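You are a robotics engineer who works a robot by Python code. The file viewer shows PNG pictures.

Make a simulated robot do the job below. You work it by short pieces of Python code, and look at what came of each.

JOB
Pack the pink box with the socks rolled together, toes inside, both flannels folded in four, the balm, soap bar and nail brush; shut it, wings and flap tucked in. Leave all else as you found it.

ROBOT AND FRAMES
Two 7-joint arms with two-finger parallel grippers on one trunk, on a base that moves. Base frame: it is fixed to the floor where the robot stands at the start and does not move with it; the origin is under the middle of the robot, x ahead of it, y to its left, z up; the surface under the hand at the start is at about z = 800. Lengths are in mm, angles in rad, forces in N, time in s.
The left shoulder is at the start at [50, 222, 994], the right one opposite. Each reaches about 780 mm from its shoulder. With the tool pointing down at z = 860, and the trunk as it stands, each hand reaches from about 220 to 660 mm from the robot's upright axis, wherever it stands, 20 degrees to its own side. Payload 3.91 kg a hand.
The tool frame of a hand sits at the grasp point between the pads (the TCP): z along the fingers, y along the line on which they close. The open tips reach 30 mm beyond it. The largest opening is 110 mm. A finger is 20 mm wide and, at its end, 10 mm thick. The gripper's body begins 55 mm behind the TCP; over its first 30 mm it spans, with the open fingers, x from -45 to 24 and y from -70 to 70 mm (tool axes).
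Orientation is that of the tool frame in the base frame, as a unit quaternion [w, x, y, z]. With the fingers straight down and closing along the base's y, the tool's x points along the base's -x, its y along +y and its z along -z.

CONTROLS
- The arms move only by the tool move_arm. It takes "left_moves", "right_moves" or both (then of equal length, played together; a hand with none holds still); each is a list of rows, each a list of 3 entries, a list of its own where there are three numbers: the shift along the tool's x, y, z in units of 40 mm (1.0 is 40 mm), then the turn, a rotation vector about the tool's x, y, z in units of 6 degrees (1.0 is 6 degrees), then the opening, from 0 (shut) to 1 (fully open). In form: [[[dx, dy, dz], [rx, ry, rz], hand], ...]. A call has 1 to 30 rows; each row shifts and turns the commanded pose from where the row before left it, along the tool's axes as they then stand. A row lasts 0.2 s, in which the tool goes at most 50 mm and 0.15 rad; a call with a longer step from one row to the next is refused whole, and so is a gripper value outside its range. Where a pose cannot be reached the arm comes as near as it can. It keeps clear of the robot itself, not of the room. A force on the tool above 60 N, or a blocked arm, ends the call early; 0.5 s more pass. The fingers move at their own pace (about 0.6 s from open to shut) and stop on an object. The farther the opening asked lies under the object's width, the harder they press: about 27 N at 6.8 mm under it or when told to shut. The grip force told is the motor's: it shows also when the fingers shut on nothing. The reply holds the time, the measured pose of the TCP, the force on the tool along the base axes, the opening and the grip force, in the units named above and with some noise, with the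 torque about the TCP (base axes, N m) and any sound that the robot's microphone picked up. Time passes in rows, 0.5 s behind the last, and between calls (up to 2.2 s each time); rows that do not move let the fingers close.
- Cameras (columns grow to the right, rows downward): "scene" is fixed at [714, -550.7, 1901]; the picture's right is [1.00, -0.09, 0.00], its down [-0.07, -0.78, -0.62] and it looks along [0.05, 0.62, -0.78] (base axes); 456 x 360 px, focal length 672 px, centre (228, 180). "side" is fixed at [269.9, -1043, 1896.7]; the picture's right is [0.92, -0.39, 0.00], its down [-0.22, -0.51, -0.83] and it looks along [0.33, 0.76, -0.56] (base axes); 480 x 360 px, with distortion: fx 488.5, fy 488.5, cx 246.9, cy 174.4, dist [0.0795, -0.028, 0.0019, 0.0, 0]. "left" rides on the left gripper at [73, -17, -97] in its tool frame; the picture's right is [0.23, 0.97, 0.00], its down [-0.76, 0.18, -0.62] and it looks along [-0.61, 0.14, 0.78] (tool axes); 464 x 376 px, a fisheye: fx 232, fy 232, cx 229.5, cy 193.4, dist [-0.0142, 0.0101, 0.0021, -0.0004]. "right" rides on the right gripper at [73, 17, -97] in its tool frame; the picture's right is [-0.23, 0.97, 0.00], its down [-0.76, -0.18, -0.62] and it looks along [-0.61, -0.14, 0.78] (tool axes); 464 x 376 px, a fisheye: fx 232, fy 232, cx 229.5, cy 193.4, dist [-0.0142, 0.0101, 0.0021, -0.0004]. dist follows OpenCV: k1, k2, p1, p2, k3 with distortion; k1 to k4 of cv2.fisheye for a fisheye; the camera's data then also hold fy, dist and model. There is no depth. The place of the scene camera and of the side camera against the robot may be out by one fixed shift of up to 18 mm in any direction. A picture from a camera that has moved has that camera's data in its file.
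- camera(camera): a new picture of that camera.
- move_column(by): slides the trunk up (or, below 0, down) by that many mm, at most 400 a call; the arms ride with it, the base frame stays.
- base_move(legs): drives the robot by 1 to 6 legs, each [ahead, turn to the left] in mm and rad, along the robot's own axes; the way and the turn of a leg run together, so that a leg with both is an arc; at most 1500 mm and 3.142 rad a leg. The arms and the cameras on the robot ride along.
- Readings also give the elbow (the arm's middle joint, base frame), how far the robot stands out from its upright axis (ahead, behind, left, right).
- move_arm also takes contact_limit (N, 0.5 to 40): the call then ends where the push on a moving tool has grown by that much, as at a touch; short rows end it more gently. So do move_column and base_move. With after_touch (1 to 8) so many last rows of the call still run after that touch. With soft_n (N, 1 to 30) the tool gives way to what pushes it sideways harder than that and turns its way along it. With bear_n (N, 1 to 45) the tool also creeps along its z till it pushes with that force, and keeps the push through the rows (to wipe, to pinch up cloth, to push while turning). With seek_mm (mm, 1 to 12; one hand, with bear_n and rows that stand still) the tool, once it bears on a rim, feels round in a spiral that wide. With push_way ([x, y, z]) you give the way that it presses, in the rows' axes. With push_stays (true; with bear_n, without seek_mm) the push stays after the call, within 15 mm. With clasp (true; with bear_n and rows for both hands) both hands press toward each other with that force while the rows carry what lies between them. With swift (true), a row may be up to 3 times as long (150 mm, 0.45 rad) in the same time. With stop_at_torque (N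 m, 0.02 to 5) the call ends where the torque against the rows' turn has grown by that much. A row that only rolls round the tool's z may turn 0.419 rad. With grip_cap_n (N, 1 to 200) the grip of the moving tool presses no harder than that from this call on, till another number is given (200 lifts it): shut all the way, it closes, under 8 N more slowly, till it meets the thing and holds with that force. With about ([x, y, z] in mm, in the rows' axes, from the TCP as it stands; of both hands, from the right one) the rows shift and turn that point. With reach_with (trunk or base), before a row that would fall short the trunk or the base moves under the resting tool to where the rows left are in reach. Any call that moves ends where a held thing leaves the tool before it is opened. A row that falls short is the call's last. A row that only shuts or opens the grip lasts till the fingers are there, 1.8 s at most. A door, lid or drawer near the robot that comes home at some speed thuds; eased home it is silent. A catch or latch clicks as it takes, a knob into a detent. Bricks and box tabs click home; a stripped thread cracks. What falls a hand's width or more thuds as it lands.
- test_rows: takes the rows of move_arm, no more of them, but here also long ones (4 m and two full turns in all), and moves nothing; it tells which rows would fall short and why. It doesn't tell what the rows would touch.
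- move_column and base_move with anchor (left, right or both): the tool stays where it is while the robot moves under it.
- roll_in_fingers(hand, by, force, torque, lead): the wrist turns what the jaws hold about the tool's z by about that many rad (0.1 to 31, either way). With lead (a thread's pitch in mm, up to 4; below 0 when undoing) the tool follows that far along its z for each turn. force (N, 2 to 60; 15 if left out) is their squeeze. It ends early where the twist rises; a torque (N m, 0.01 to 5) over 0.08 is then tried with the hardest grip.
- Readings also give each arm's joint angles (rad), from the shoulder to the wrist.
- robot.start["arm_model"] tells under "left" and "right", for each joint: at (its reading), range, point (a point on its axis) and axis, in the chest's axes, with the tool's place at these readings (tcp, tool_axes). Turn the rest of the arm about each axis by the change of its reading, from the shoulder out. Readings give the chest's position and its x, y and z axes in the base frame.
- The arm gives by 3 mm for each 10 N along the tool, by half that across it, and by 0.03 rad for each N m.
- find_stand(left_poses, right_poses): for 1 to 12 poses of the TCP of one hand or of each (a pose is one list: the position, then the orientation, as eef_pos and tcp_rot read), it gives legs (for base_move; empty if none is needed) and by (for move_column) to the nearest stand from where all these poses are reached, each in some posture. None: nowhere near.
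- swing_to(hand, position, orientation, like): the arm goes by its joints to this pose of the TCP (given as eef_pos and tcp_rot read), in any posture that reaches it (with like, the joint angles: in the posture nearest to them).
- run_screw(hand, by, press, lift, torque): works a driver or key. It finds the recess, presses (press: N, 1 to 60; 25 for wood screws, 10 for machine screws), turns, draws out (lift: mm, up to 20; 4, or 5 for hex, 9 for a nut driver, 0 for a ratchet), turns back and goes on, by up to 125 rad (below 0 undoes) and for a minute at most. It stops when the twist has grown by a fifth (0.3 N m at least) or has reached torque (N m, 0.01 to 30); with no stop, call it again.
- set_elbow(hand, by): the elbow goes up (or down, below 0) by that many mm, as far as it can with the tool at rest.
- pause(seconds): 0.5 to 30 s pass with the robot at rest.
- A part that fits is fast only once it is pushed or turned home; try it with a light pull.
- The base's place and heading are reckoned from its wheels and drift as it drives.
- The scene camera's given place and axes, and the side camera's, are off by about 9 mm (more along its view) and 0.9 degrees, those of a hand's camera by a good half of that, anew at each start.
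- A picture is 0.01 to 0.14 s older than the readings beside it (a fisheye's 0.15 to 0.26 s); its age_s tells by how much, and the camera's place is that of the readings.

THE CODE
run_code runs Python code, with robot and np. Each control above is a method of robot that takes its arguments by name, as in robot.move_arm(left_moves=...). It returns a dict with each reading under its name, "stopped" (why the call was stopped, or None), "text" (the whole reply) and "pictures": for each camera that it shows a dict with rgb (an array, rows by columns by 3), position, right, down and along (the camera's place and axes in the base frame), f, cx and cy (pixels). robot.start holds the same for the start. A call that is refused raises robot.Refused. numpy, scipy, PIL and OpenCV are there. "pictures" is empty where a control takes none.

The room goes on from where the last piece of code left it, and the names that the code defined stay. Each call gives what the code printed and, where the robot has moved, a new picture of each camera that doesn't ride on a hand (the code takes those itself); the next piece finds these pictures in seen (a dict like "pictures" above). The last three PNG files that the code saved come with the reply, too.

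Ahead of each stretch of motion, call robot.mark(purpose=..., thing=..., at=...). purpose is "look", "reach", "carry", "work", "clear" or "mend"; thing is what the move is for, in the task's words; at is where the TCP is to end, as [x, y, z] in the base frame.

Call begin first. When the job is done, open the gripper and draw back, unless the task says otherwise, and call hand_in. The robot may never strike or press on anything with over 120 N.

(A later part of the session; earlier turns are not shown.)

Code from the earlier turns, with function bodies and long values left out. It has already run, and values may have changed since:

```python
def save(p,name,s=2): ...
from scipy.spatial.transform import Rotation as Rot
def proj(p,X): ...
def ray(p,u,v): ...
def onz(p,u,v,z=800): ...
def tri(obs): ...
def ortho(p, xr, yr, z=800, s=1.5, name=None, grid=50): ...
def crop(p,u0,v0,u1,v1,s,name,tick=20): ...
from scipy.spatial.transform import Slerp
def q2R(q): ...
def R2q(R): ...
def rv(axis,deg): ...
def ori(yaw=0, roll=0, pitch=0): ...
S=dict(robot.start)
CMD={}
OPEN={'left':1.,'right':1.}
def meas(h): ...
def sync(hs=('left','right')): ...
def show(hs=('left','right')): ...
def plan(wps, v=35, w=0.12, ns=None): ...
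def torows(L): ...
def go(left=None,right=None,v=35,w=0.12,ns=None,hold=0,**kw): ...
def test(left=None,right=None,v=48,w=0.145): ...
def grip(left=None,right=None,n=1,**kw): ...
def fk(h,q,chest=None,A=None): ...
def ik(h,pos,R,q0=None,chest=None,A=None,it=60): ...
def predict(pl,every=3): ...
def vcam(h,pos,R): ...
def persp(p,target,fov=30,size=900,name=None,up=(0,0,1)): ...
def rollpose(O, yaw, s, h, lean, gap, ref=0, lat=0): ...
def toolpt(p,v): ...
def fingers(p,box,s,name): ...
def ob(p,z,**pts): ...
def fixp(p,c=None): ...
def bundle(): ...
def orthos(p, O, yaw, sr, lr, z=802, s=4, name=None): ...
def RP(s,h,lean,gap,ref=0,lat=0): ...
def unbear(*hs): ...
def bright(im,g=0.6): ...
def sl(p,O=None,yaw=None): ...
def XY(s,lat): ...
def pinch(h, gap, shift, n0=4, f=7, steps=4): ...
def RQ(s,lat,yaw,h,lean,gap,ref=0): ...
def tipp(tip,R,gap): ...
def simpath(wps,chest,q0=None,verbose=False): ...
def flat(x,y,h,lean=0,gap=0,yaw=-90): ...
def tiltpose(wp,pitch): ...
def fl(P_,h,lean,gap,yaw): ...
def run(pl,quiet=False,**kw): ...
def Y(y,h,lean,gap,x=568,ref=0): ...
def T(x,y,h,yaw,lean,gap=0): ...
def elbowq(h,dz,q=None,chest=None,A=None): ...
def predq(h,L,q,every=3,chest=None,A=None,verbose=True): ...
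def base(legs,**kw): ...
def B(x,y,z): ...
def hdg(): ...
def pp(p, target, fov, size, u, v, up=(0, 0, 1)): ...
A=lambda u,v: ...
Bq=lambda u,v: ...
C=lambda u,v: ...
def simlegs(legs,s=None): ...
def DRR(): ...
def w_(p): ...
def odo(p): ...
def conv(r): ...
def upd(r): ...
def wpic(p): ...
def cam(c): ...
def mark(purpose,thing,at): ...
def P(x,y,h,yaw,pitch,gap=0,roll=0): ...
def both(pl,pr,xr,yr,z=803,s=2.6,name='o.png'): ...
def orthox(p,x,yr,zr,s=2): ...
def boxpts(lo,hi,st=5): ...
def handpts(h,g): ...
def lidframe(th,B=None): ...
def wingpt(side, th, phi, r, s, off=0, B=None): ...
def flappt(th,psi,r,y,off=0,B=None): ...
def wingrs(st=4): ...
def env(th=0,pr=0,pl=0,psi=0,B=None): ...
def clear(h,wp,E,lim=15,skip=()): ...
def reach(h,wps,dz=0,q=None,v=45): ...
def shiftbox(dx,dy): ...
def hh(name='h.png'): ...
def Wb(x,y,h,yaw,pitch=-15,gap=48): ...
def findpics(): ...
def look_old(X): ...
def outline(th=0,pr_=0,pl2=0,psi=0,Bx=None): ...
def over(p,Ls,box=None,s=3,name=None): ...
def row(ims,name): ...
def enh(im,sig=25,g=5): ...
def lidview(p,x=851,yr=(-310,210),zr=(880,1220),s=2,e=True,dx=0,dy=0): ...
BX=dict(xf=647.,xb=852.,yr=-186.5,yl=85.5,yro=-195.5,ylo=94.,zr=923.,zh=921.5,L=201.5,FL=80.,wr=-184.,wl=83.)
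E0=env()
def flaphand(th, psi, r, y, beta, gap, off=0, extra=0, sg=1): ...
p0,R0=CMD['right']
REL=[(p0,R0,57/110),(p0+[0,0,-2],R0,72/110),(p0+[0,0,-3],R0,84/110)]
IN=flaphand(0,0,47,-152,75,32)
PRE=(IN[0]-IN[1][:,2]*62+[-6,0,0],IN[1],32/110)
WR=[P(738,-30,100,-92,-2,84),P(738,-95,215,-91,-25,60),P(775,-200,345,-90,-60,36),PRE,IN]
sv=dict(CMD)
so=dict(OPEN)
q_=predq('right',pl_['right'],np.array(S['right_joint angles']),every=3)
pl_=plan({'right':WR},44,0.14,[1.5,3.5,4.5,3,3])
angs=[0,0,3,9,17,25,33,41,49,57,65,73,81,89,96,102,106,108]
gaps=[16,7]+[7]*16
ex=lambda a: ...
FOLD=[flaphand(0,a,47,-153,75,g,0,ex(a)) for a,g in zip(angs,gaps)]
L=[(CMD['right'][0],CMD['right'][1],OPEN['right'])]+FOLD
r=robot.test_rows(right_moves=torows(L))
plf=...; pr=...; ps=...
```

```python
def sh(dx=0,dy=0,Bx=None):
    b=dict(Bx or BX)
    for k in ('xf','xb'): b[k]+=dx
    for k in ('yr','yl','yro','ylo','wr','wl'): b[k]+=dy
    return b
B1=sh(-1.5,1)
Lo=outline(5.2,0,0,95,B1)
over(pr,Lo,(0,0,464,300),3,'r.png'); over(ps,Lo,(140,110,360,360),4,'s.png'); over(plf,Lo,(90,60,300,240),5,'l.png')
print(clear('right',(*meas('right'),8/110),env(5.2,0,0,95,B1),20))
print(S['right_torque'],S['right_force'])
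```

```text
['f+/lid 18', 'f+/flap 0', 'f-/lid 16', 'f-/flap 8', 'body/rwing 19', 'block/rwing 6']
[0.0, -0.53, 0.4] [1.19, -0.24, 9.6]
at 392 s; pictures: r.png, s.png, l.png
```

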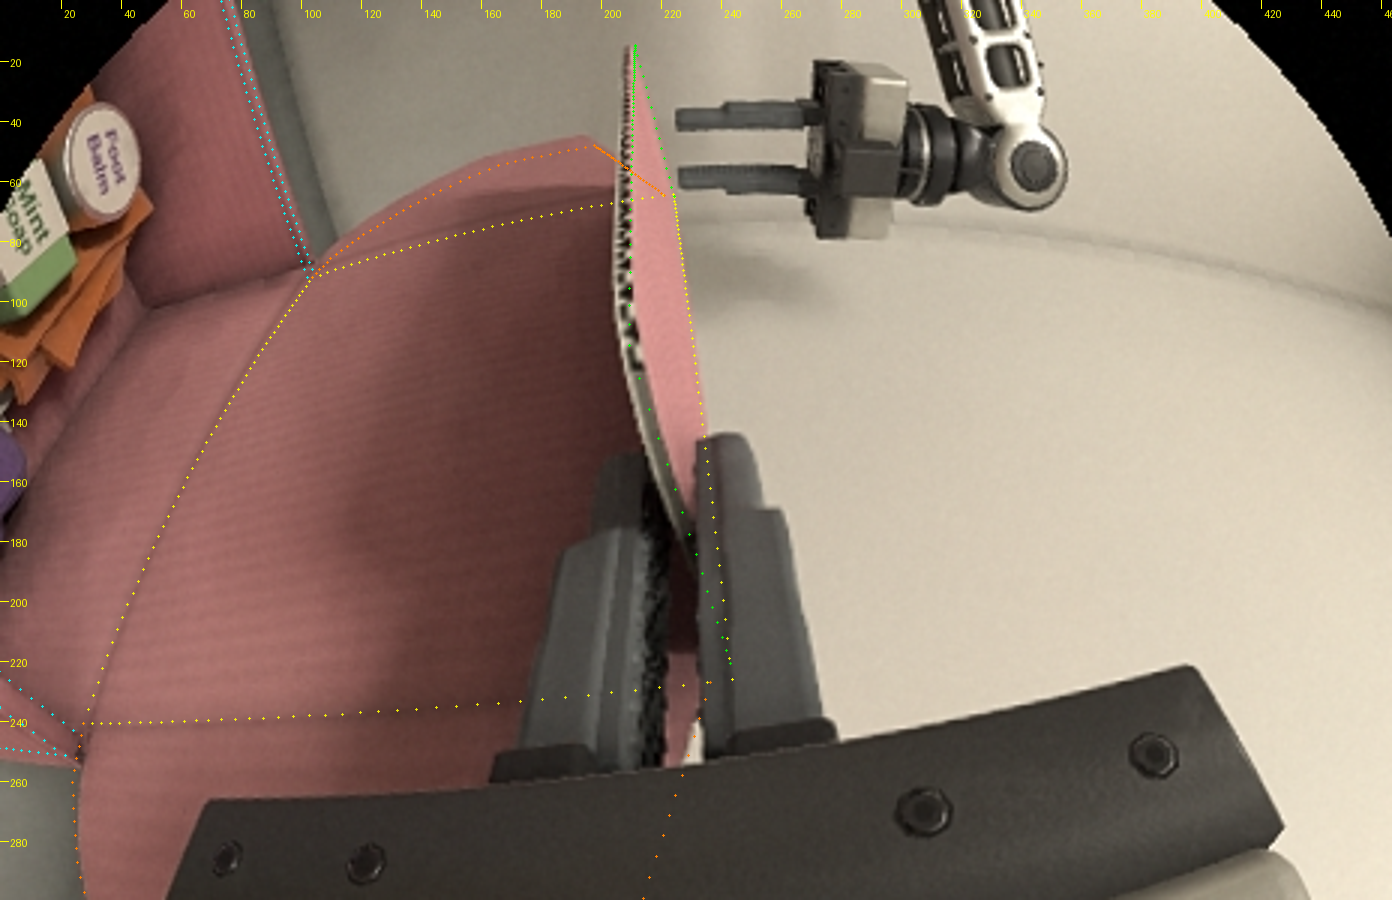

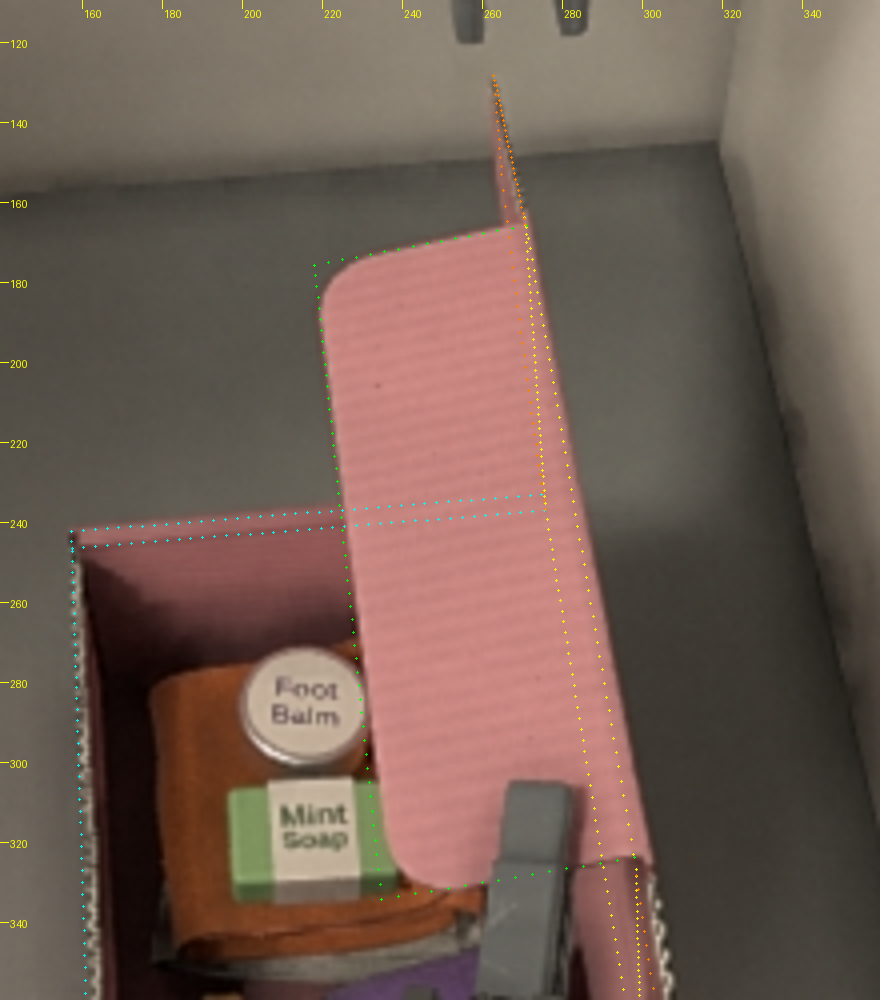

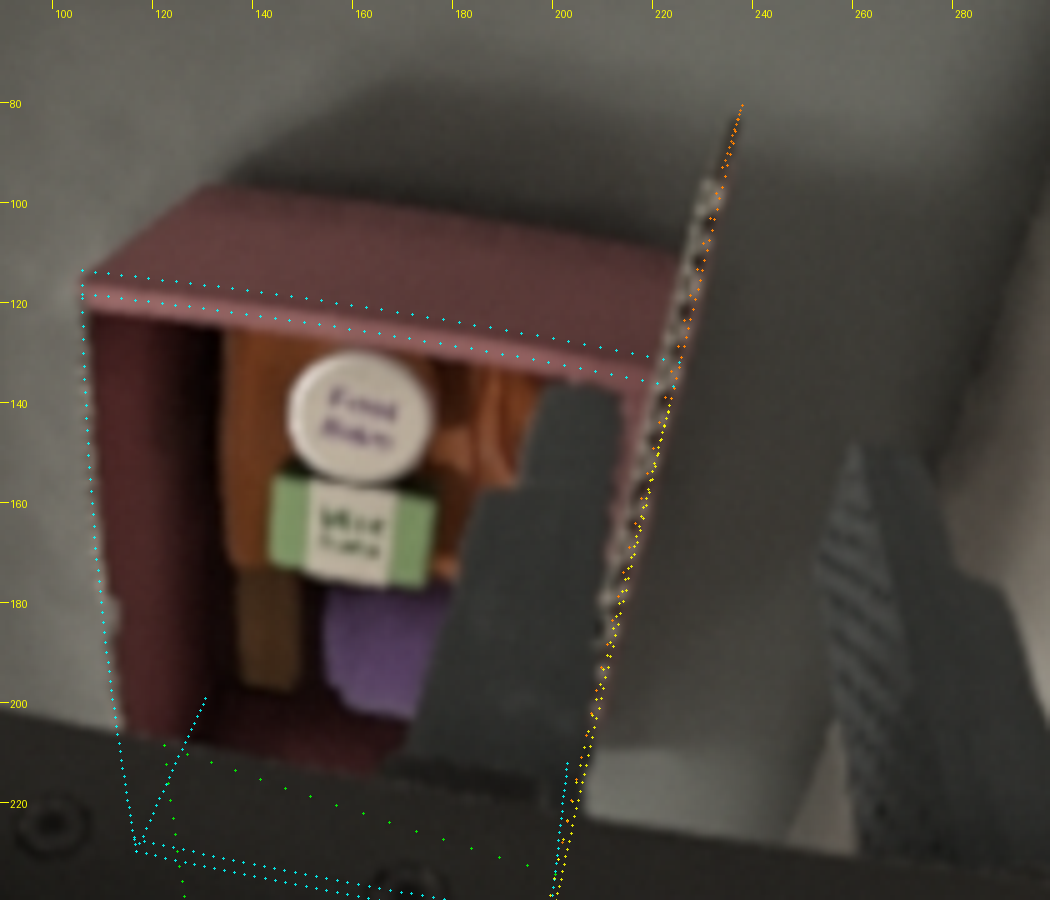

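```python
p0,R0=CMD['right']
mark('clear','flap of the pink box',p0)
run({'right':[(p0,R0,7/110),(p0+[0,0,3],R0,30/110),(p0+[0,0,5],R0,54/110)]})
pr=cam('right'); plf=cam('left'); ps=cam('scene'); pd=cam('side')
Lo=outline(2,0,0,70)
over(pr,Lo,(0,0,464,300),3,'r.png'); over(ps,Lo,(140,110,360,360),4,'s.png'); over(pd,Lo,(200,115,380,320),5,'d.png')
```

```text
right p [ 799.5 -180.8 1111.6] err [-0.68  1.18 -0.39] 0.3deg F [2.83, 0.9, 3.7] gap 54.8 gF 1.1 
   q [ 0.66  0.52 -0.35  1.39 -1.02  1.09 -3.  ] elb [477.3, -416.3, 1027.0]
t 392.3 stopped None out [660.0, 290.0, 360.0, 430.0] chest [246.7, -54.7, 1222.5] {"right joints allow a turn about the tool's z of": [6.283, 0.0], 'stops so far': 1}
at 392 s; pictures: scene, side, r.png, s.png, d.png
```

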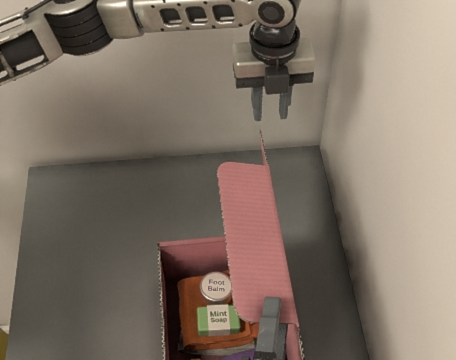

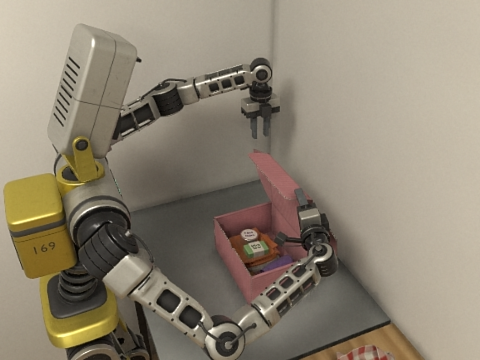

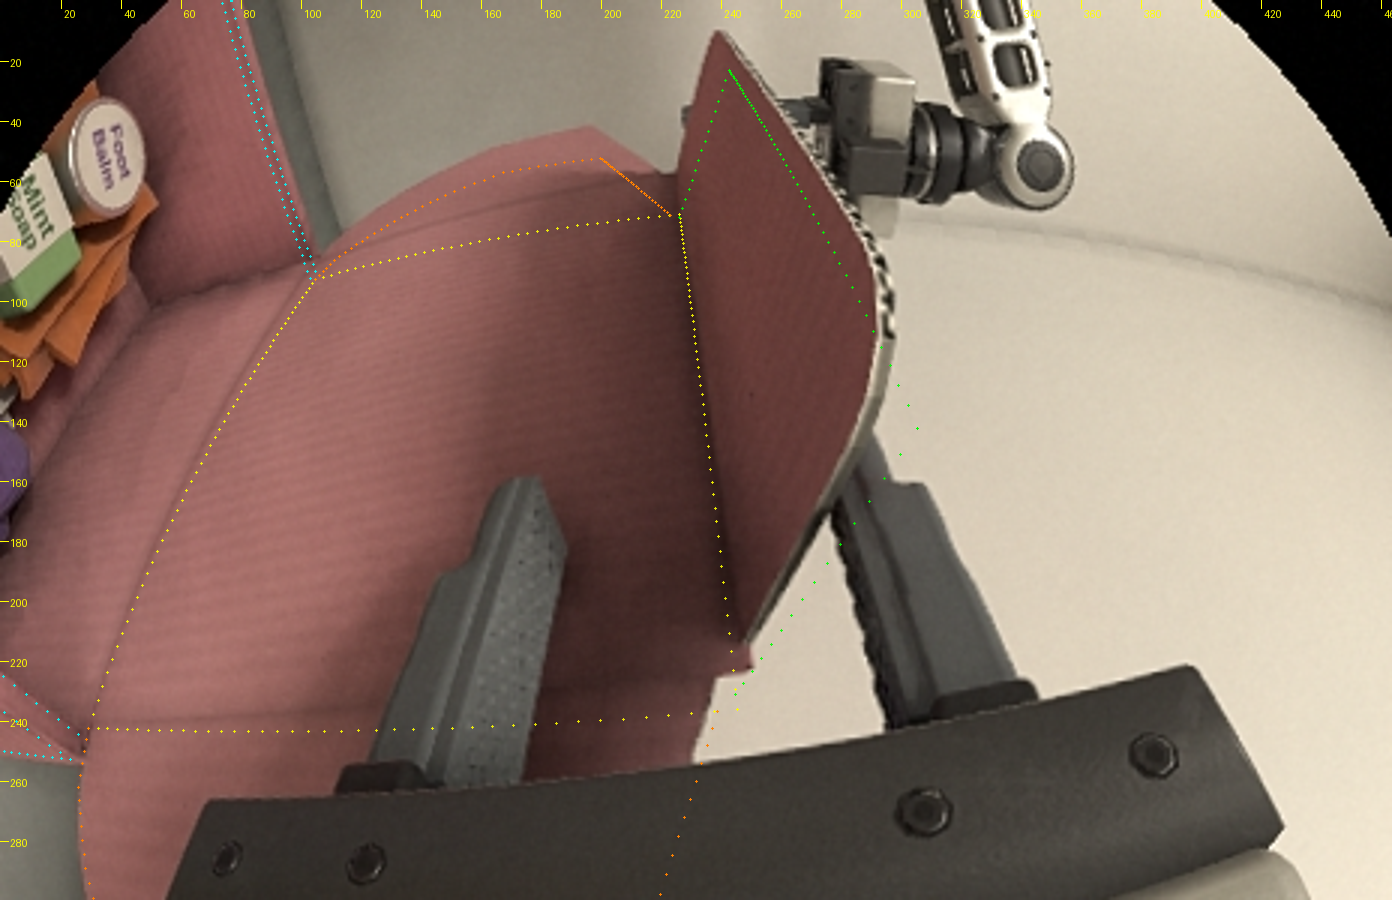

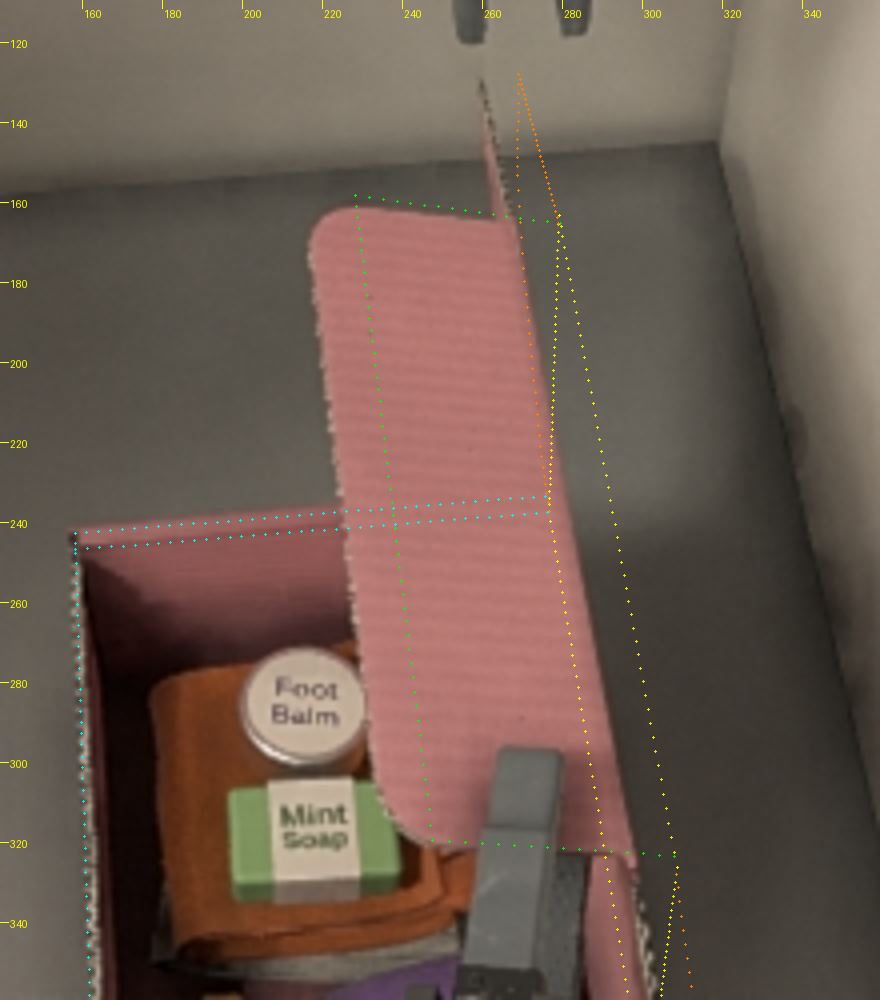

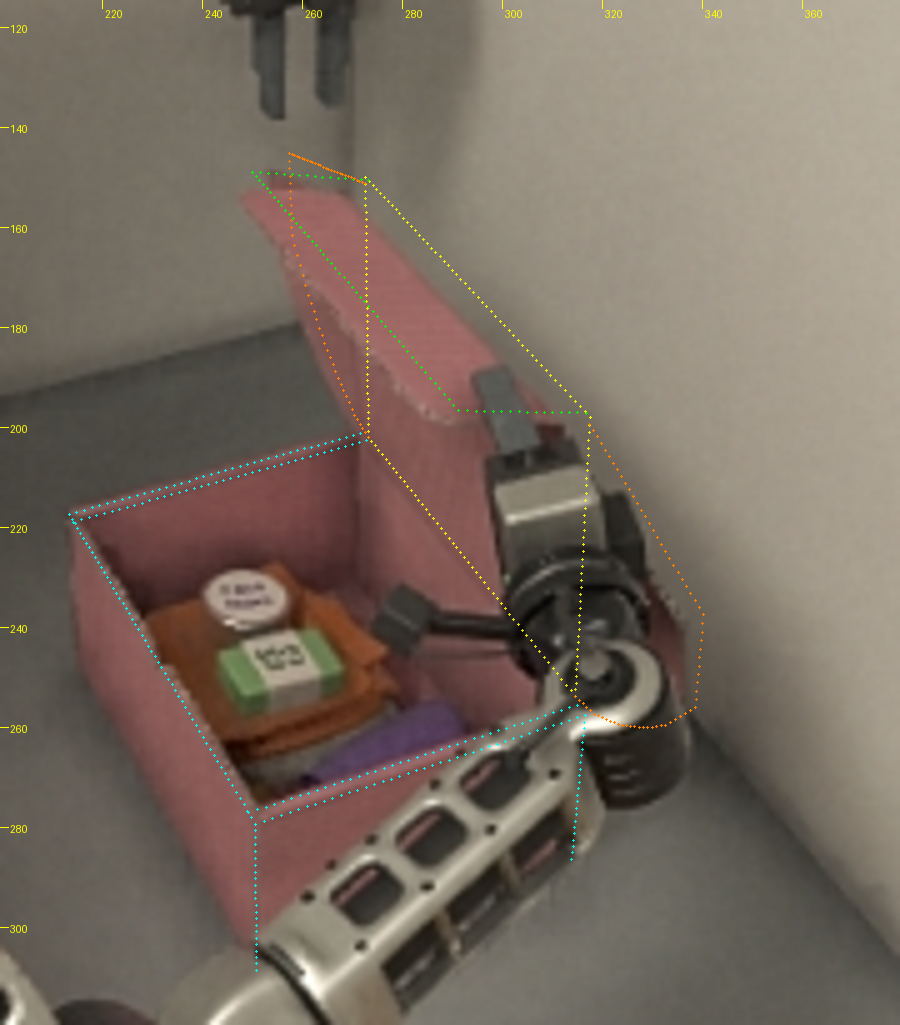

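```python
lo_r=[0,16,46,76,101,116]; lo_s=[1,4,17,41,74,96]
WRS=np.array([(r,s) for r in np.linspace(0,116,30) for s in np.linspace(np.interp(r,lo_r,lo_s),196-39*r/116,45)])
rs=np.unique(WRS[:,0]); WOUT=[(r,WRS[WRS[:,0]==r,1].max()) for r in rs]+[(r,WRS[WRS[:,0]==r,1].min()) for r in rs[::-1]]
def winghand(side,th,phi,r,s,gam,gap,camout,back=0,off=0,Bx=None):
    tip,d,m,u=wingpt(side,th,phi,r,s,off,Bx); g=np.radians(gam)
    z=-u*np.cos(g)-d*np.sin(g); x=(d*np.cos(g)-u*np.sin(g))*(1 if camout else -1)
    R=np.stack([x,np.cross(z,x),z],1); return tipp(tip-z*back,R,gap)
seq=[(0,f_) for f_ in np.linspace(0,94,13)]+[(t_,94) for t_ in np.linspace(0,44,8)[1:]]
for side,gam,co in (('left',10,True),('left',20,True),('right',20,False),('right',28,False)):
    print('=====',side,gam)
    Lw=[winghand(side,t_,f_,95,135,gam,3,co) for t_,f_ in seq]
    if side=='left': q0=np.array(S['left_joint angles'])
    else: q0=np.array([1.4,0.5,-1.3,0.75,-1.0,1.4,-1.2])
    predq(side,Lw,q0,every=4); 
    for psi in (35,60):
        print(psi,[(round(t_),round(f_),c_) for (t_,f_),wp in list(zip(seq,Lw))[::3]+[(seq[-1],Lw[-1])] for c_ in [clear(side,wp,env(t_,f_,f_,psi),16,skip=(('f+',side[0]+'wing'),('f-',side[0]+'wing')))] if c_])
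```

```text
===== left 10
left 0 q [ 1.59  0.41 -1.37  0.7   1.59 -1.67 -1.28] e 0.000 elb [ 572.  273. 1233.] wr [ 852.  216. 1273.]
left 4 q [ 1.55  0.66 -1.36  1.28  1.57 -1.6  -0.42] e 0.000 elb [ 538.  339. 1221.] wr [ 783.  197. 1273.]
left 8 q [ 1.55  0.69 -1.38  1.56  1.49 -1.59  0.37] e 0.000 elb [ 533.  345. 1222.] wr [ 734.  144. 1273.]
left 12 q [ 1.58  0.54 -1.41  1.59  1.42 -1.65  1.08] e 0.000 elb [ 557.  308. 1227.] wr [ 720.   74. 1273.]
left 16 q [ 1.44  0.73 -1.57  2.18  0.83 -1.49  1.54] e 0.000 elb [ 523.  356. 1192.] wr [ 583.   74. 1183.]
left 19 q [ 1.23  0.73 -1.81  2.3   0.12 -1.52  1.81] e 0.001 elb [ 509.  357. 1140.] wr [ 512.   74. 1082.]
  worst 0.001 elb min [ 509.  273. 1140.] max [ 572.  359. 1233.] qmin [ 1.23  0.41 -1.81  0.7   0.12 -1.67 -1.28] qmax [ 1.59  0.75 -1.36  2.3   1.59 -1.49  1.81]
35 []
60 [(0, 70, ['block/flap 13']), (0, 94, ['body/flap 12', 'block/flap 2']), (19, 94, ['body/flap 12', 'block/flap 2']), (38, 94, ['body/flap 12', 'block/flap 2']), (44, 94, ['body/flap 12', 'block/flap 2'])]
===== left 20
left 0 q [ 1.55  0.45 -1.29  0.66  1.69 -1.66 -1.35] e 0.000 elb [ 568.  284. 1223.] wr [ 852.  253. 1263.]
left 4 q [ 1.48  0.77 -1.29  1.39  1.61 -1.46 -0.44] e 0.000 elb [ 516.  366. 1208.] wr [ 764.  228. 1263.]
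left 8 q [ 1.5   0.8  -1.35  1.73  1.41 -1.43  0.43] e 0.000 elb [ 511.  372. 1212.] wr [ 701.  161. 1263.]
left 12 q [ 1.54  0.6  -1.4   1.76  1.25 -1.6   1.19] e 0.000 elb [ 548.  323. 1219.] wr [ 683.   71. 1263.]
left 16 q [ 1.37  0.74 -1.62  2.26  0.56 -1.53  1.63] e 0.000 elb [ 519.  357. 1175.] wr [ 554.   71. 1159.]
left 19 q [ 1.15  0.71 -1.88  2.28 -0.17 -1.6   1.87] e 0.001 elb [ 506.  351. 1120.] wr [ 493.   71. 1049.]
  worst 0.001 elb min [ 506.  284. 1120.] max [ 568.  376. 1223.] qmin [ 1.15  0.45 -1.88  0.66 -0.17 -1.66 -1.35] qmax [ 1.55  0.82 -1.28  2.32  1.69 -1.42  1.87]
35 []
60 [(0, 94, ['block/flap 14']), (19, 94, ['block/flap 14']), (38, 94, ['block/flap 14']), (44, 94, ['block/flap 14'])]
===== right 20
right 0 q [ 1.62  0.52 -1.49  0.75 -1.28  1.58 -1.31] e 0.000 elb [ 569. -404. 1236.] wr [ 852. -354. 1263.]
right 4 q [ 1.64  0.83 -1.54  1.43 -1.4   1.34 -0.42] e 0.000 elb [ 518. -479. 1238.] wr [ 764. -329. 1263.]
right 8 q [ 1.71  0.84 -1.62  1.76 -1.63  1.29  0.48] e 0.000 elb [ 514. -482. 1251.] wr [ 701. -262. 1263.]
right 12 q [ 1.75  0.62 -1.66  1.79 -1.76  1.44  1.27] e 0.000 elb [ 552. -430. 1266.] wr [ 683. -172. 1263.]
right 16 q [ 1.62  0.71 -1.88  2.28 -2.52  1.45  1.82] e 0.000 elb [ 541. -452. 1229.] wr [ 553. -172. 1159.]
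right 19 q [ 1.81  0.21 -2.55  2.29 -2.84  1.61  2.67] e 0.039 elb [ 590. -322. 1276.] wr [ 493. -161. 1057.]
  worst 0.039 elb min [ 509. -488. 1210.] max [ 590. -322. 1276.] qmin [ 1.55  0.21 -2.55  0.75 -2.84  1.28 -1.31] qmax [ 1.81  0.87 -1.49  2.32 -1.28  1.61  2.67]
35 [(0, 94, ['cam/flap 16']), (19, 94, ['cam/flap 16']), (38, 94, ['cam/flap 16']), (44, 94, ['cam/flap 16'])]
60 []
===== right 28
right 0 q [ 1.57  0.55 -1.43  0.71 -1.2   1.58 -1.38] e 0.001 elb [ 566. -410. 1226.] wr [ 853. -382. 1251.]
right 4 q [ 1.58  0.92 -1.49  1.5  -1.36  1.22 -0.46] e 0.000 elb [ 500. -497. 1225.] wr [ 749. -353. 1251.]
right 8 q [ 1.65  0.93 -1.58  1.88 -1.75  1.18  0.53] e 0.001 elb [ 496. -500. 1239.] wr [ 676. -275. 1251.]
right 12 q [ 1.69  0.66 -1.62  1.91 -1.95  1.45  1.37] e 0.000 elb [ 549. -439. 1252.] wr [ 655. -170. 1251.]
right 16 q [ 1.52  0.7  -1.88  2.32 -2.75  1.55  1.87] e 0.000 elb [ 541. -451. 1204.] wr [ 533. -170. 1136.]
right 19 q [ 1.75  0.09 -2.55  2.25 -2.84  1.77  2.79] e 0.075 elb [ 596. -288. 1260.] wr [ 480. -142. 1040.]
  worst 0.075 elb min [ 489. -507. 1204.] max [ 596. -288. 1288.] qmin [ 1.52  0.09 -2.55  0.71 -2.84  1.15 -1.38] qmax [ 1.85  0.97 -1.43  2.33 -1.2   1.77  2.79]
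35 []
60 []
at 392 s; pictures: none, as the robot has not moved
```

```python
def trace(side,Lw,q):
    out=[]
    for p,R,o in Lw:
        q,e_,pts=ik(side,p,R,q); out.append((q.copy(),e_,pts[3].copy()))
    return out
for gam in (12,20,28):
    Lw=[winghand('left',t_,f_,97,135,gam,3,True) for t_,f_ in seq]
    q0=ik('left',Lw[0][0],Lw[0][1],np.array(S['left_joint angles']))[0]
    for dz in (-120,-70,-40,60,90):
        q1,el=elbowq('left',dz,q0); tr=trace('left',Lw,q1)
        print(gam,dz,'start elb',el.round(),'y',[int(t[2][1]) for t in tr[::2]+tr[-1:]],'z',[int(t[2][2]) for t in tr[::4]+tr[-1:]],'j6 %.2f'%min(t[0][5] for t in tr),'j3 %.2f'%min(t[0][2] for t in tr),'e %.3f'%max(t[1] for t in tr))
```

```text
12 -120 start elb [ 582.  226. 1172.] y [225, 268, 289, 298, 298, 291, 274, 306, 332, 348, 353] z [1171, 1121, 1112, 1132, 1077, 1043] j6 -1.99 j3 -1.28 e 0.006
12 -70 start elb [ 582.  226. 1172.] y [225, 268, 289, 298, 298, 291, 274, 306, 332, 348, 353] z [1171, 1121, 1112, 1132, 1077, 1043] j6 -1.99 j3 -1.28 e 0.006
12 -40 start elb [ 577.  256. 1192.] y [256, 288, 301, 301, 298, 291, 274, 306, 332, 348, 353] z [1191, 1132, 1112, 1132, 1077, 1043] j6 -1.99 j3 -1.28 e 0.001
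12 60 start elb [ 567.  266. 1289.] y [266, 304, 319, 316, 297, 264, 227, 244, 248, 246, 247] z [1289, 1339, 1385, 1415, 1400, 1295] j6 -1.44 j3 -2.55 e 0.001
12 90 start elb [ 567.  247. 1311.] y [247, 278, 295, 298, 287, 262, 227, 244, 248, 246, 247] z [1310, 1366, 1395, 1415, 1400, 1295] j6 -1.40 j3 -2.55 e 0.001
20 -120 start elb [ 581.  227. 1169.] y [227, 267, 281, 286, 288, 285, 275, 305, 330, 346, 350] z [1169, 1091, 1073, 1108, 1053, 1023] j6 -1.99 j3 -1.27 e 0.007
20 -70 start elb [ 581.  227. 1169.] y [227, 267, 281, 286, 288, 285, 275, 305, 330, 346, 350] z [1169, 1091, 1073, 1108, 1053, 1023] j6 -1.99 j3 -1.27 e 0.007
20 -40 start elb [ 575.  260. 1185.] y [260, 294, 308, 307, 294, 285, 275, 305, 330, 346, 350] z [1184, 1109, 1077, 1108, 1053, 1023] j6 -1.99 j3 -1.27 e 0.001
20 60 start elb [ 565.  276. 1282.] y [276, 322, 338, 331, 312, 279, 233, 244, 244, 242, 245] z [1281, 1341, 1393, 1423, 1387, 1260] j6 -1.60 j3 -2.55 e 0.001
20 90 start elb [ 566.  260. 1301.] y [259, 299, 320, 325, 312, 279, 233, 244, 244, 242, 245] z [1301, 1363, 1393, 1423, 1387, 1260] j6 -1.60 j3 -2.55 e 0.001
28 -120 start elb [ 579.  238. 1170.] y [237, 261, 266, 262, 260, 266, 269, 299, 325, 341, 344] z [1170, 1065, 1033, 1080, 1026, 1003] j6 -1.99 j3 -1.22 e 0.002
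28 -70 start elb [ 579.  238. 1170.] y [237, 261, 266, 262, 260, 266, 269, 299, 325, 341, 344] z [1170, 1065, 1033, 1080, 1026, 1003] j6 -1.99 j3 -1.22 e 0.002
28 -40 start elb [ 574.  258. 1177.] y [258, 286, 293, 287, 270, 266, 269, 299, 325, 341, 344] z [1177, 1076, 1038, 1080, 1026, 1003] j6 -1.99 j3 -1.22 e 0.001
28 60 start elb [ 564.  281. 1274.] y [281, 335, 351, 351, 336, 296, 241, 242, 238, 240, 244] z [1273, 1345, 1385, 1424, 1368, 1225] j6 -1.77 j3 -2.55 e 0.001
28 90 start elb [ 566.  274. 1283.] y [273, 320, 344, 351, 336, 296, 241, 242, 238, 240, 244] z [1283, 1355, 1385, 1424, 1368, 1225] j6 -1.77 j3 -2.55 e 0.001
at 392 s; pictures: none, as the robot has not moved
```

```python
GL,GR=13,22; RL,RR,SW=99,96,135
TH0=1.0
INL=winghand('left',TH0,0,RL,SW,GL,36,True); INR=winghand('right',TH0,0,RR,SW,GR,36,False)
def mixR(Ra,Rb,t): return Slerp([0,1],Rot.from_matrix([Ra,Rb]))(t).as_matrix()
p0,R0=CMD['right']; pL0,RL0=CMD['left']
WR=[tipp((794,-197,1119),mixR(R0,INR[1],0.05),54),tipp((805,-268,1146),mixR(R0,INR[1],0.52),46),winghand('right',TH0,0,RR,SW,GR,36,False,52),INR]
preL=winghand('left',TH0,0,RL,SW,GL,36,True,52)
WL=[(pL0+(preL[0]-pL0)*.15,mixR(RL0,INL[1],.15),31/110),(pL0+(preL[0]-pL0)*.55,mixR(RL0,INL[1],.6),34/110),preL,INL]
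pl_=plan({'left':WL,'right':WR},40,0.14,[2.5,7.5,7.5,3]); print(len(pl_['left']))
for h in ('left','right'):
    print(h,[(i,c_) for i,wp in enumerate(pl_[h]) for c_ in [clear(h,wp,env(4 if i<3 else 1,0,0,65 if i<2 else 40),14)] if c_])
qR=predq('right',pl_['right'],np.array(S['right_joint angles']),every=5)
predq('right',[winghand('right',t_,f_,RR,SW,GR,3,False) for t_,f_ in seq],qR,every=4)
Lw=[winghand('left',t_,f_,RL,SW,GL,3,True) for t_,f_ in seq]
for dz in (50,65,80):
    q1,el=elbowq('left',dz); tr=trace('left',pl_['left']+Lw,q1)[len(pl_['left'])-1:]
    print(dz,'start elb',el.round(),'y',[int(t[2][1]) for t in tr[::2]+tr[-1:]],'z',[int(t[2][2]) for t in tr[::4]+tr[-1:]],'e %.3f'%max(t[1] for t in tr),tr[0][0],tr[13][0],tr[-1][0])
print(robot.test_rows(**{h+'_moves':torows(L) for h,L in pl_.items()})['text'])
```

```text
22
left []
right [(0, ['f+/flap 1', 'block/rwing 9']), (1, ['f+/flap 1']), (2, ['f+/flap 12'])]
right 0 q [ 0.65  0.5  -0.31  1.39 -1.06  1.12 -2.98] e 0.001 elb [ 478. -411. 1024.] wr [ 752. -366. 1103.]
right 5 q [ 0.66  0.8  -0.34  1.57 -1.13  1.05 -2.47] e 0.000 elb [ 449. -482. 1066.] wr [ 713. -424. 1167.]
right 10 q [ 1.01  0.94 -0.59  1.57 -1.36  1.24 -1.74] e 0.000 elb [ 469. -508. 1139.] wr [ 714. -427. 1267.]
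right 15 q [ 1.37  0.72 -0.84  1.14 -1.56  1.63 -1.38] e 0.000 elb [ 534. -458. 1189.] wr [ 791. -402. 1310.]
right 20 q [ 1.46  0.51 -0.98  0.77 -1.65  1.76 -1.3 ] e 0.000 elb [ 569. -403. 1205.] wr [ 846. -371. 1280.]
right 21 q [ 1.42  0.51 -0.99  0.8  -1.66  1.72 -1.29] e 0.000 elb [ 569. -403. 1194.] wr [ 847. -362. 1260.]
  worst 0.001 elb min [ 449. -508. 1024.] max [ 571. -402. 1223.] qmin [ 0.6   0.5  -0.99  0.72 -1.66  1.05 -2.98] qmax [ 1.53  0.94 -0.27  1.61 -1.04  1.81 -1.29]
right 0 q [ 1.44  0.48 -0.99  0.74 -1.66  1.74 -1.31] e 0.000 elb [ 572. -395. 1198.] wr [ 852. -362. 1260.]
right 4 q [ 1.25  0.76 -0.93  1.45 -1.7   1.59 -0.42] e 0.000 elb [ 521. -467. 1163.] wr [ 760. -336. 1260.]
right 8 q [ 1.22  0.77 -0.97  1.8  -1.92  1.61  0.42] e 0.000 elb [ 518. -469. 1156.] wr [ 694. -266. 1260.]
right 12 q [ 1.27  0.55 -1.06  1.82 -2.13  1.82  1.14] e 0.000 elb [ 556. -412. 1153.] wr [ 674. -171. 1260.]
right 16 q [ 1.03  0.72 -1.29  2.29 -2.76  1.68  1.45] e 0.000 elb [ 509. -454. 1105.] wr [ 547. -171. 1153.]
right 19 q [ 1.79  0.18 -2.55  2.28 -2.84  1.65  2.7 ] e 0.047 elb [ 592. -313. 1272.] wr [ 489. -156. 1052.]
  worst 0.047 elb min [ 509. -476. 1105.] max [ 592. -313. 1283.] qmin [ 1.03  0.18 -2.55  0.74 -2.84  1.52 -1.31] qmax [ 1.84  0.8  -0.93  2.33 -1.65  1.82  2.7 ]
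50 start elb [ 563.  242. 1326.] y [282, 299, 329, 340, 334, 314, 282, 262, 247, 246, 247, 247] z [1281, 1308, 1346, 1382, 1414, 1289, 1289] e 0.001 [ 1.82  0.44 -2.01  0.76  2.19 -1.44 -1.35] [ 2.25  0.36 -2.36  1.66  2.01 -0.98  1.05] [ 1.86  0.29 -2.55  2.3   0.28 -1.43  2.56]
65 start elb [ 560.  232. 1341.] y [273, 287, 311, 314, 300, 280, 248, 238, 247, 246, 247, 247] z [1298, 1337, 1388, 1414, 1414, 1289, 1289] e 0.001 [ 1.89  0.4  -2.24  0.76  2.39 -1.38 -1.41] [ 2.36  0.23 -2.55  1.66  2.23 -0.84  0.93] [ 1.86  0.29 -2.55  2.3   0.28 -1.43  2.56]
80 start elb [ 557.  219. 1352.] y [261, 273, 293, 304, 300, 280, 248, 238, 247, 246, 247, 247] z [1311, 1357, 1388, 1414, 1414, 1289, 1289] e 0.001 [ 1.94  0.35 -2.45  0.76  2.59 -1.33 -1.47] [ 2.36  0.23 -2.55  1.66  2.23 -0.84  0.93] [ 1.86  0.29 -2.55  2.3   0.28 -1.43  2.56]
every row is in reach
at 392 s; pictures: scene, side
```

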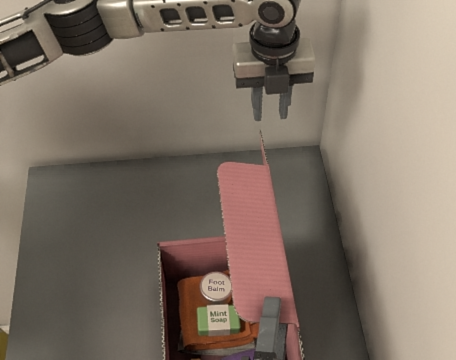

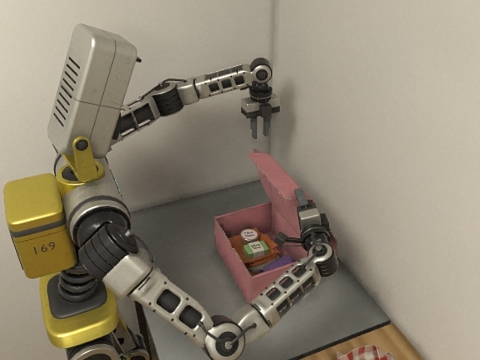

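```python
GR,RR=15,103
INR=winghand('right',TH0,0,RR,SW,GR,36,False)
WR=[tipp((794,-197,1119),mixR(R0,INR[1],0.05),54),tipp((805,-270,1146),mixR(R0,INR[1],0.52),46),winghand('right',TH0,0,RR,SW,GR,36,False,52),INR]
pl_=plan({'left':WL,'right':WR},40,0.14,[2.5,7.5,7.5,3])
seq=[(0,f_) for f_ in np.linspace(0,94,9)]+[(t_,94) for t_ in (10,20,28,34,38,42,45)]
Lr=[winghand('right',t_,f_,RR,SW,GR,3,False) for t_,f_ in seq]
LL=pl_['right'][::2]+Lr; print(len(LL)-1)
print(robot.test_rows(right_moves=torows(LL))['text'])
qR=predq('right',pl_['right'],np.array(S['right_joint angles']),every=50)
for psi in (25,35,45,60):
    print(psi,[(round(t_),round(f_),c_) for (t_,f_),wp in list(zip(seq,Lr))[6:9]+[(seq[-2],Lr[-2])] for c_ in [clear('right',wp,env(t_,f_,f_,psi),20,skip=(('f+','rwing'),('f-','rwing')))] if c_])
print('right',[(i,c_) for i,wp in enumerate(pl_['right']) for c_ in [clear('right',wp,env(4 if i<3 else 1,0,0,65 if i<2 else 40),14)] if c_])
```

```text
26
right hand would fall short: row 26 (row 26: joint 3, 5 at its end (1 is at the shoulder); short by 4.0 mm and 0.017 rad; another posture of the arm reaches the last pose; with reach_with the robot looks for a place from which the rows are in reach)
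right 0 q [ 0.65  0.5  -0.31  1.39 -1.06  1.12 -2.98] e 0.001 elb [ 478. -411. 1024.] wr [ 752. -366. 1103.]
right 21 q [ 1.44  0.49 -1.02  0.83 -1.75  1.75 -1.26] e 0.000 elb [ 571. -398. 1199.] wr [ 846. -344. 1269.]
  worst 0.001 elb min [ 447. -511. 1024.] max [ 574. -394. 1228.] qmin [ 0.6   0.48 -1.02  0.75 -1.75  1.03 -2.98] qmax [ 1.55  0.96 -0.28  1.64 -1.04  1.84 -1.26]
25 [(0, 70, ['cam/flap 17']), (0, 82, ['cam/flap 11']), (0, 94, ['cam/flap 7']), (42, 94, ['cam/flap 7'])]
35 [(0, 82, ['cam/flap 15']), (0, 94, ['cam/flap 10']), (42, 94, ['cam/flap 10'])]
45 [(0, 94, ['cam/flap 16']), (42, 94, ['cam/flap 16'])]
60 []
right [(0, ['f+/flap 1', 'block/rwing 9']), (1, ['f+/flap 1']), (2, ['f+/flap 12'])]
at 392 s; pictures: scene, side
```

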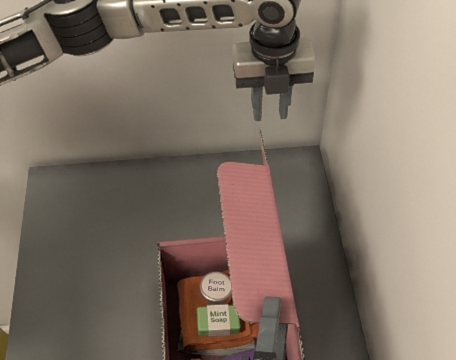

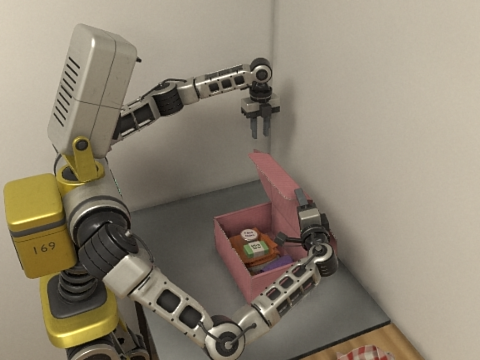

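```python
GR,RR=17,103
INR=winghand('right',TH0,0,RR,SW,GR,36,False)
WR=[tipp((792,-196,1136),mixR(R0,INR[1],0.07),64),tipp((805,-270,1150),mixR(R0,INR[1],0.53),50),winghand('right',TH0,0,RR,SW,GR,36,False,52),INR]
mark('reach','wings of the pink box',INL[0])
r=robot.set_elbow(hand='left',by=80); upd(r); show(['left'])
pl_=plan({'left':WL,'right':WR},40,0.14,[3,7.5,7,3.5])
print('right',[(i,c_) for i,wp in enumerate(pl_['right']) for c_ in [clear('right',wp,env(4 if i<3 else 1,0,0,65 if i<1 else 45),10)] if c_])
tr=trace('left',pl_['left'],np.array(S['left_joint angles'])); print([int(t[2][1]) for t in tr[::3]])
t_=robot.test_rows(**{h+'_moves':torows(L) for h,L in pl_.items()})['text']; print(t_)
if 'every' in t_:
    # stop at the pre-pinch poses only if something is off; otherwise run on to the wings
    run(pl_)
    pr=cam('right'); plf=cam('left'); ps=cam('scene'); pd=cam('side'); hh()
    Lo=outline(1,0,0,40); over(ps,Lo,(140,80,380,360),4,'s.png'); over(pd,Lo,(200,85,400,320),5,'d.png')
```

```text
left p [ 841.9  170.9 1161.6] err [-0.1  0.9  1.6] 0.4deg F [-2.88, 0.61, 3.0] gap 28.8 gF 0.0 
   q [ 2.04  0.24 -2.36  0.7   2.36 -1.55 -1.31] elb [559.0, 228.1, 1344.0]
t 393.9 stopped None out [660.0, 290.0, 350.0, 430.0] chest [246.6, -55.0, 1223.0] {'stops so far': 1}
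right [(0, ['f+/flap 1', 'block/rwing 9']), (1, ['f+/flap 1']), (2, ['f+/flap 1'])]
[228, 235, 242, 249, 256, 262, 267, 270]
every row is in reach
left p [ 849.4  190.2 1086.9] err [-0.23  1.45  1.19] 0.5deg F [0.49, -0.32, 1.3] gap 34.8 gF 0.0 
   q [ 1.84  0.43 -2.07  0.77  2.23 -1.42 -1.36] elb [562.0, 282.1, 1287.0]
right p [ 849.3 -294.5 1084.3] err [-0.34  1.27 -0.86] 0.4deg F [-0.45, 1.42, 0.7] gap 37.0 gF 0.1 
   q [ 1.45  0.5  -1.05  0.82 -1.69  1.73 -1.27] elb [570.0, -400.7, 1201.0]
t 398.6 stopped None out [660.0, 290.0, 400.0, 420.0] chest [246.7, -54.9, 1223.2] {"left joints allow a turn about the tool's z of": [1.571, -4.363], "right joints allow a turn about the tool's z of": [4.189, -1.745], 'stops so far': 1}
at 399 s; pictures: scene, side, h.png, s.png, d.png
```

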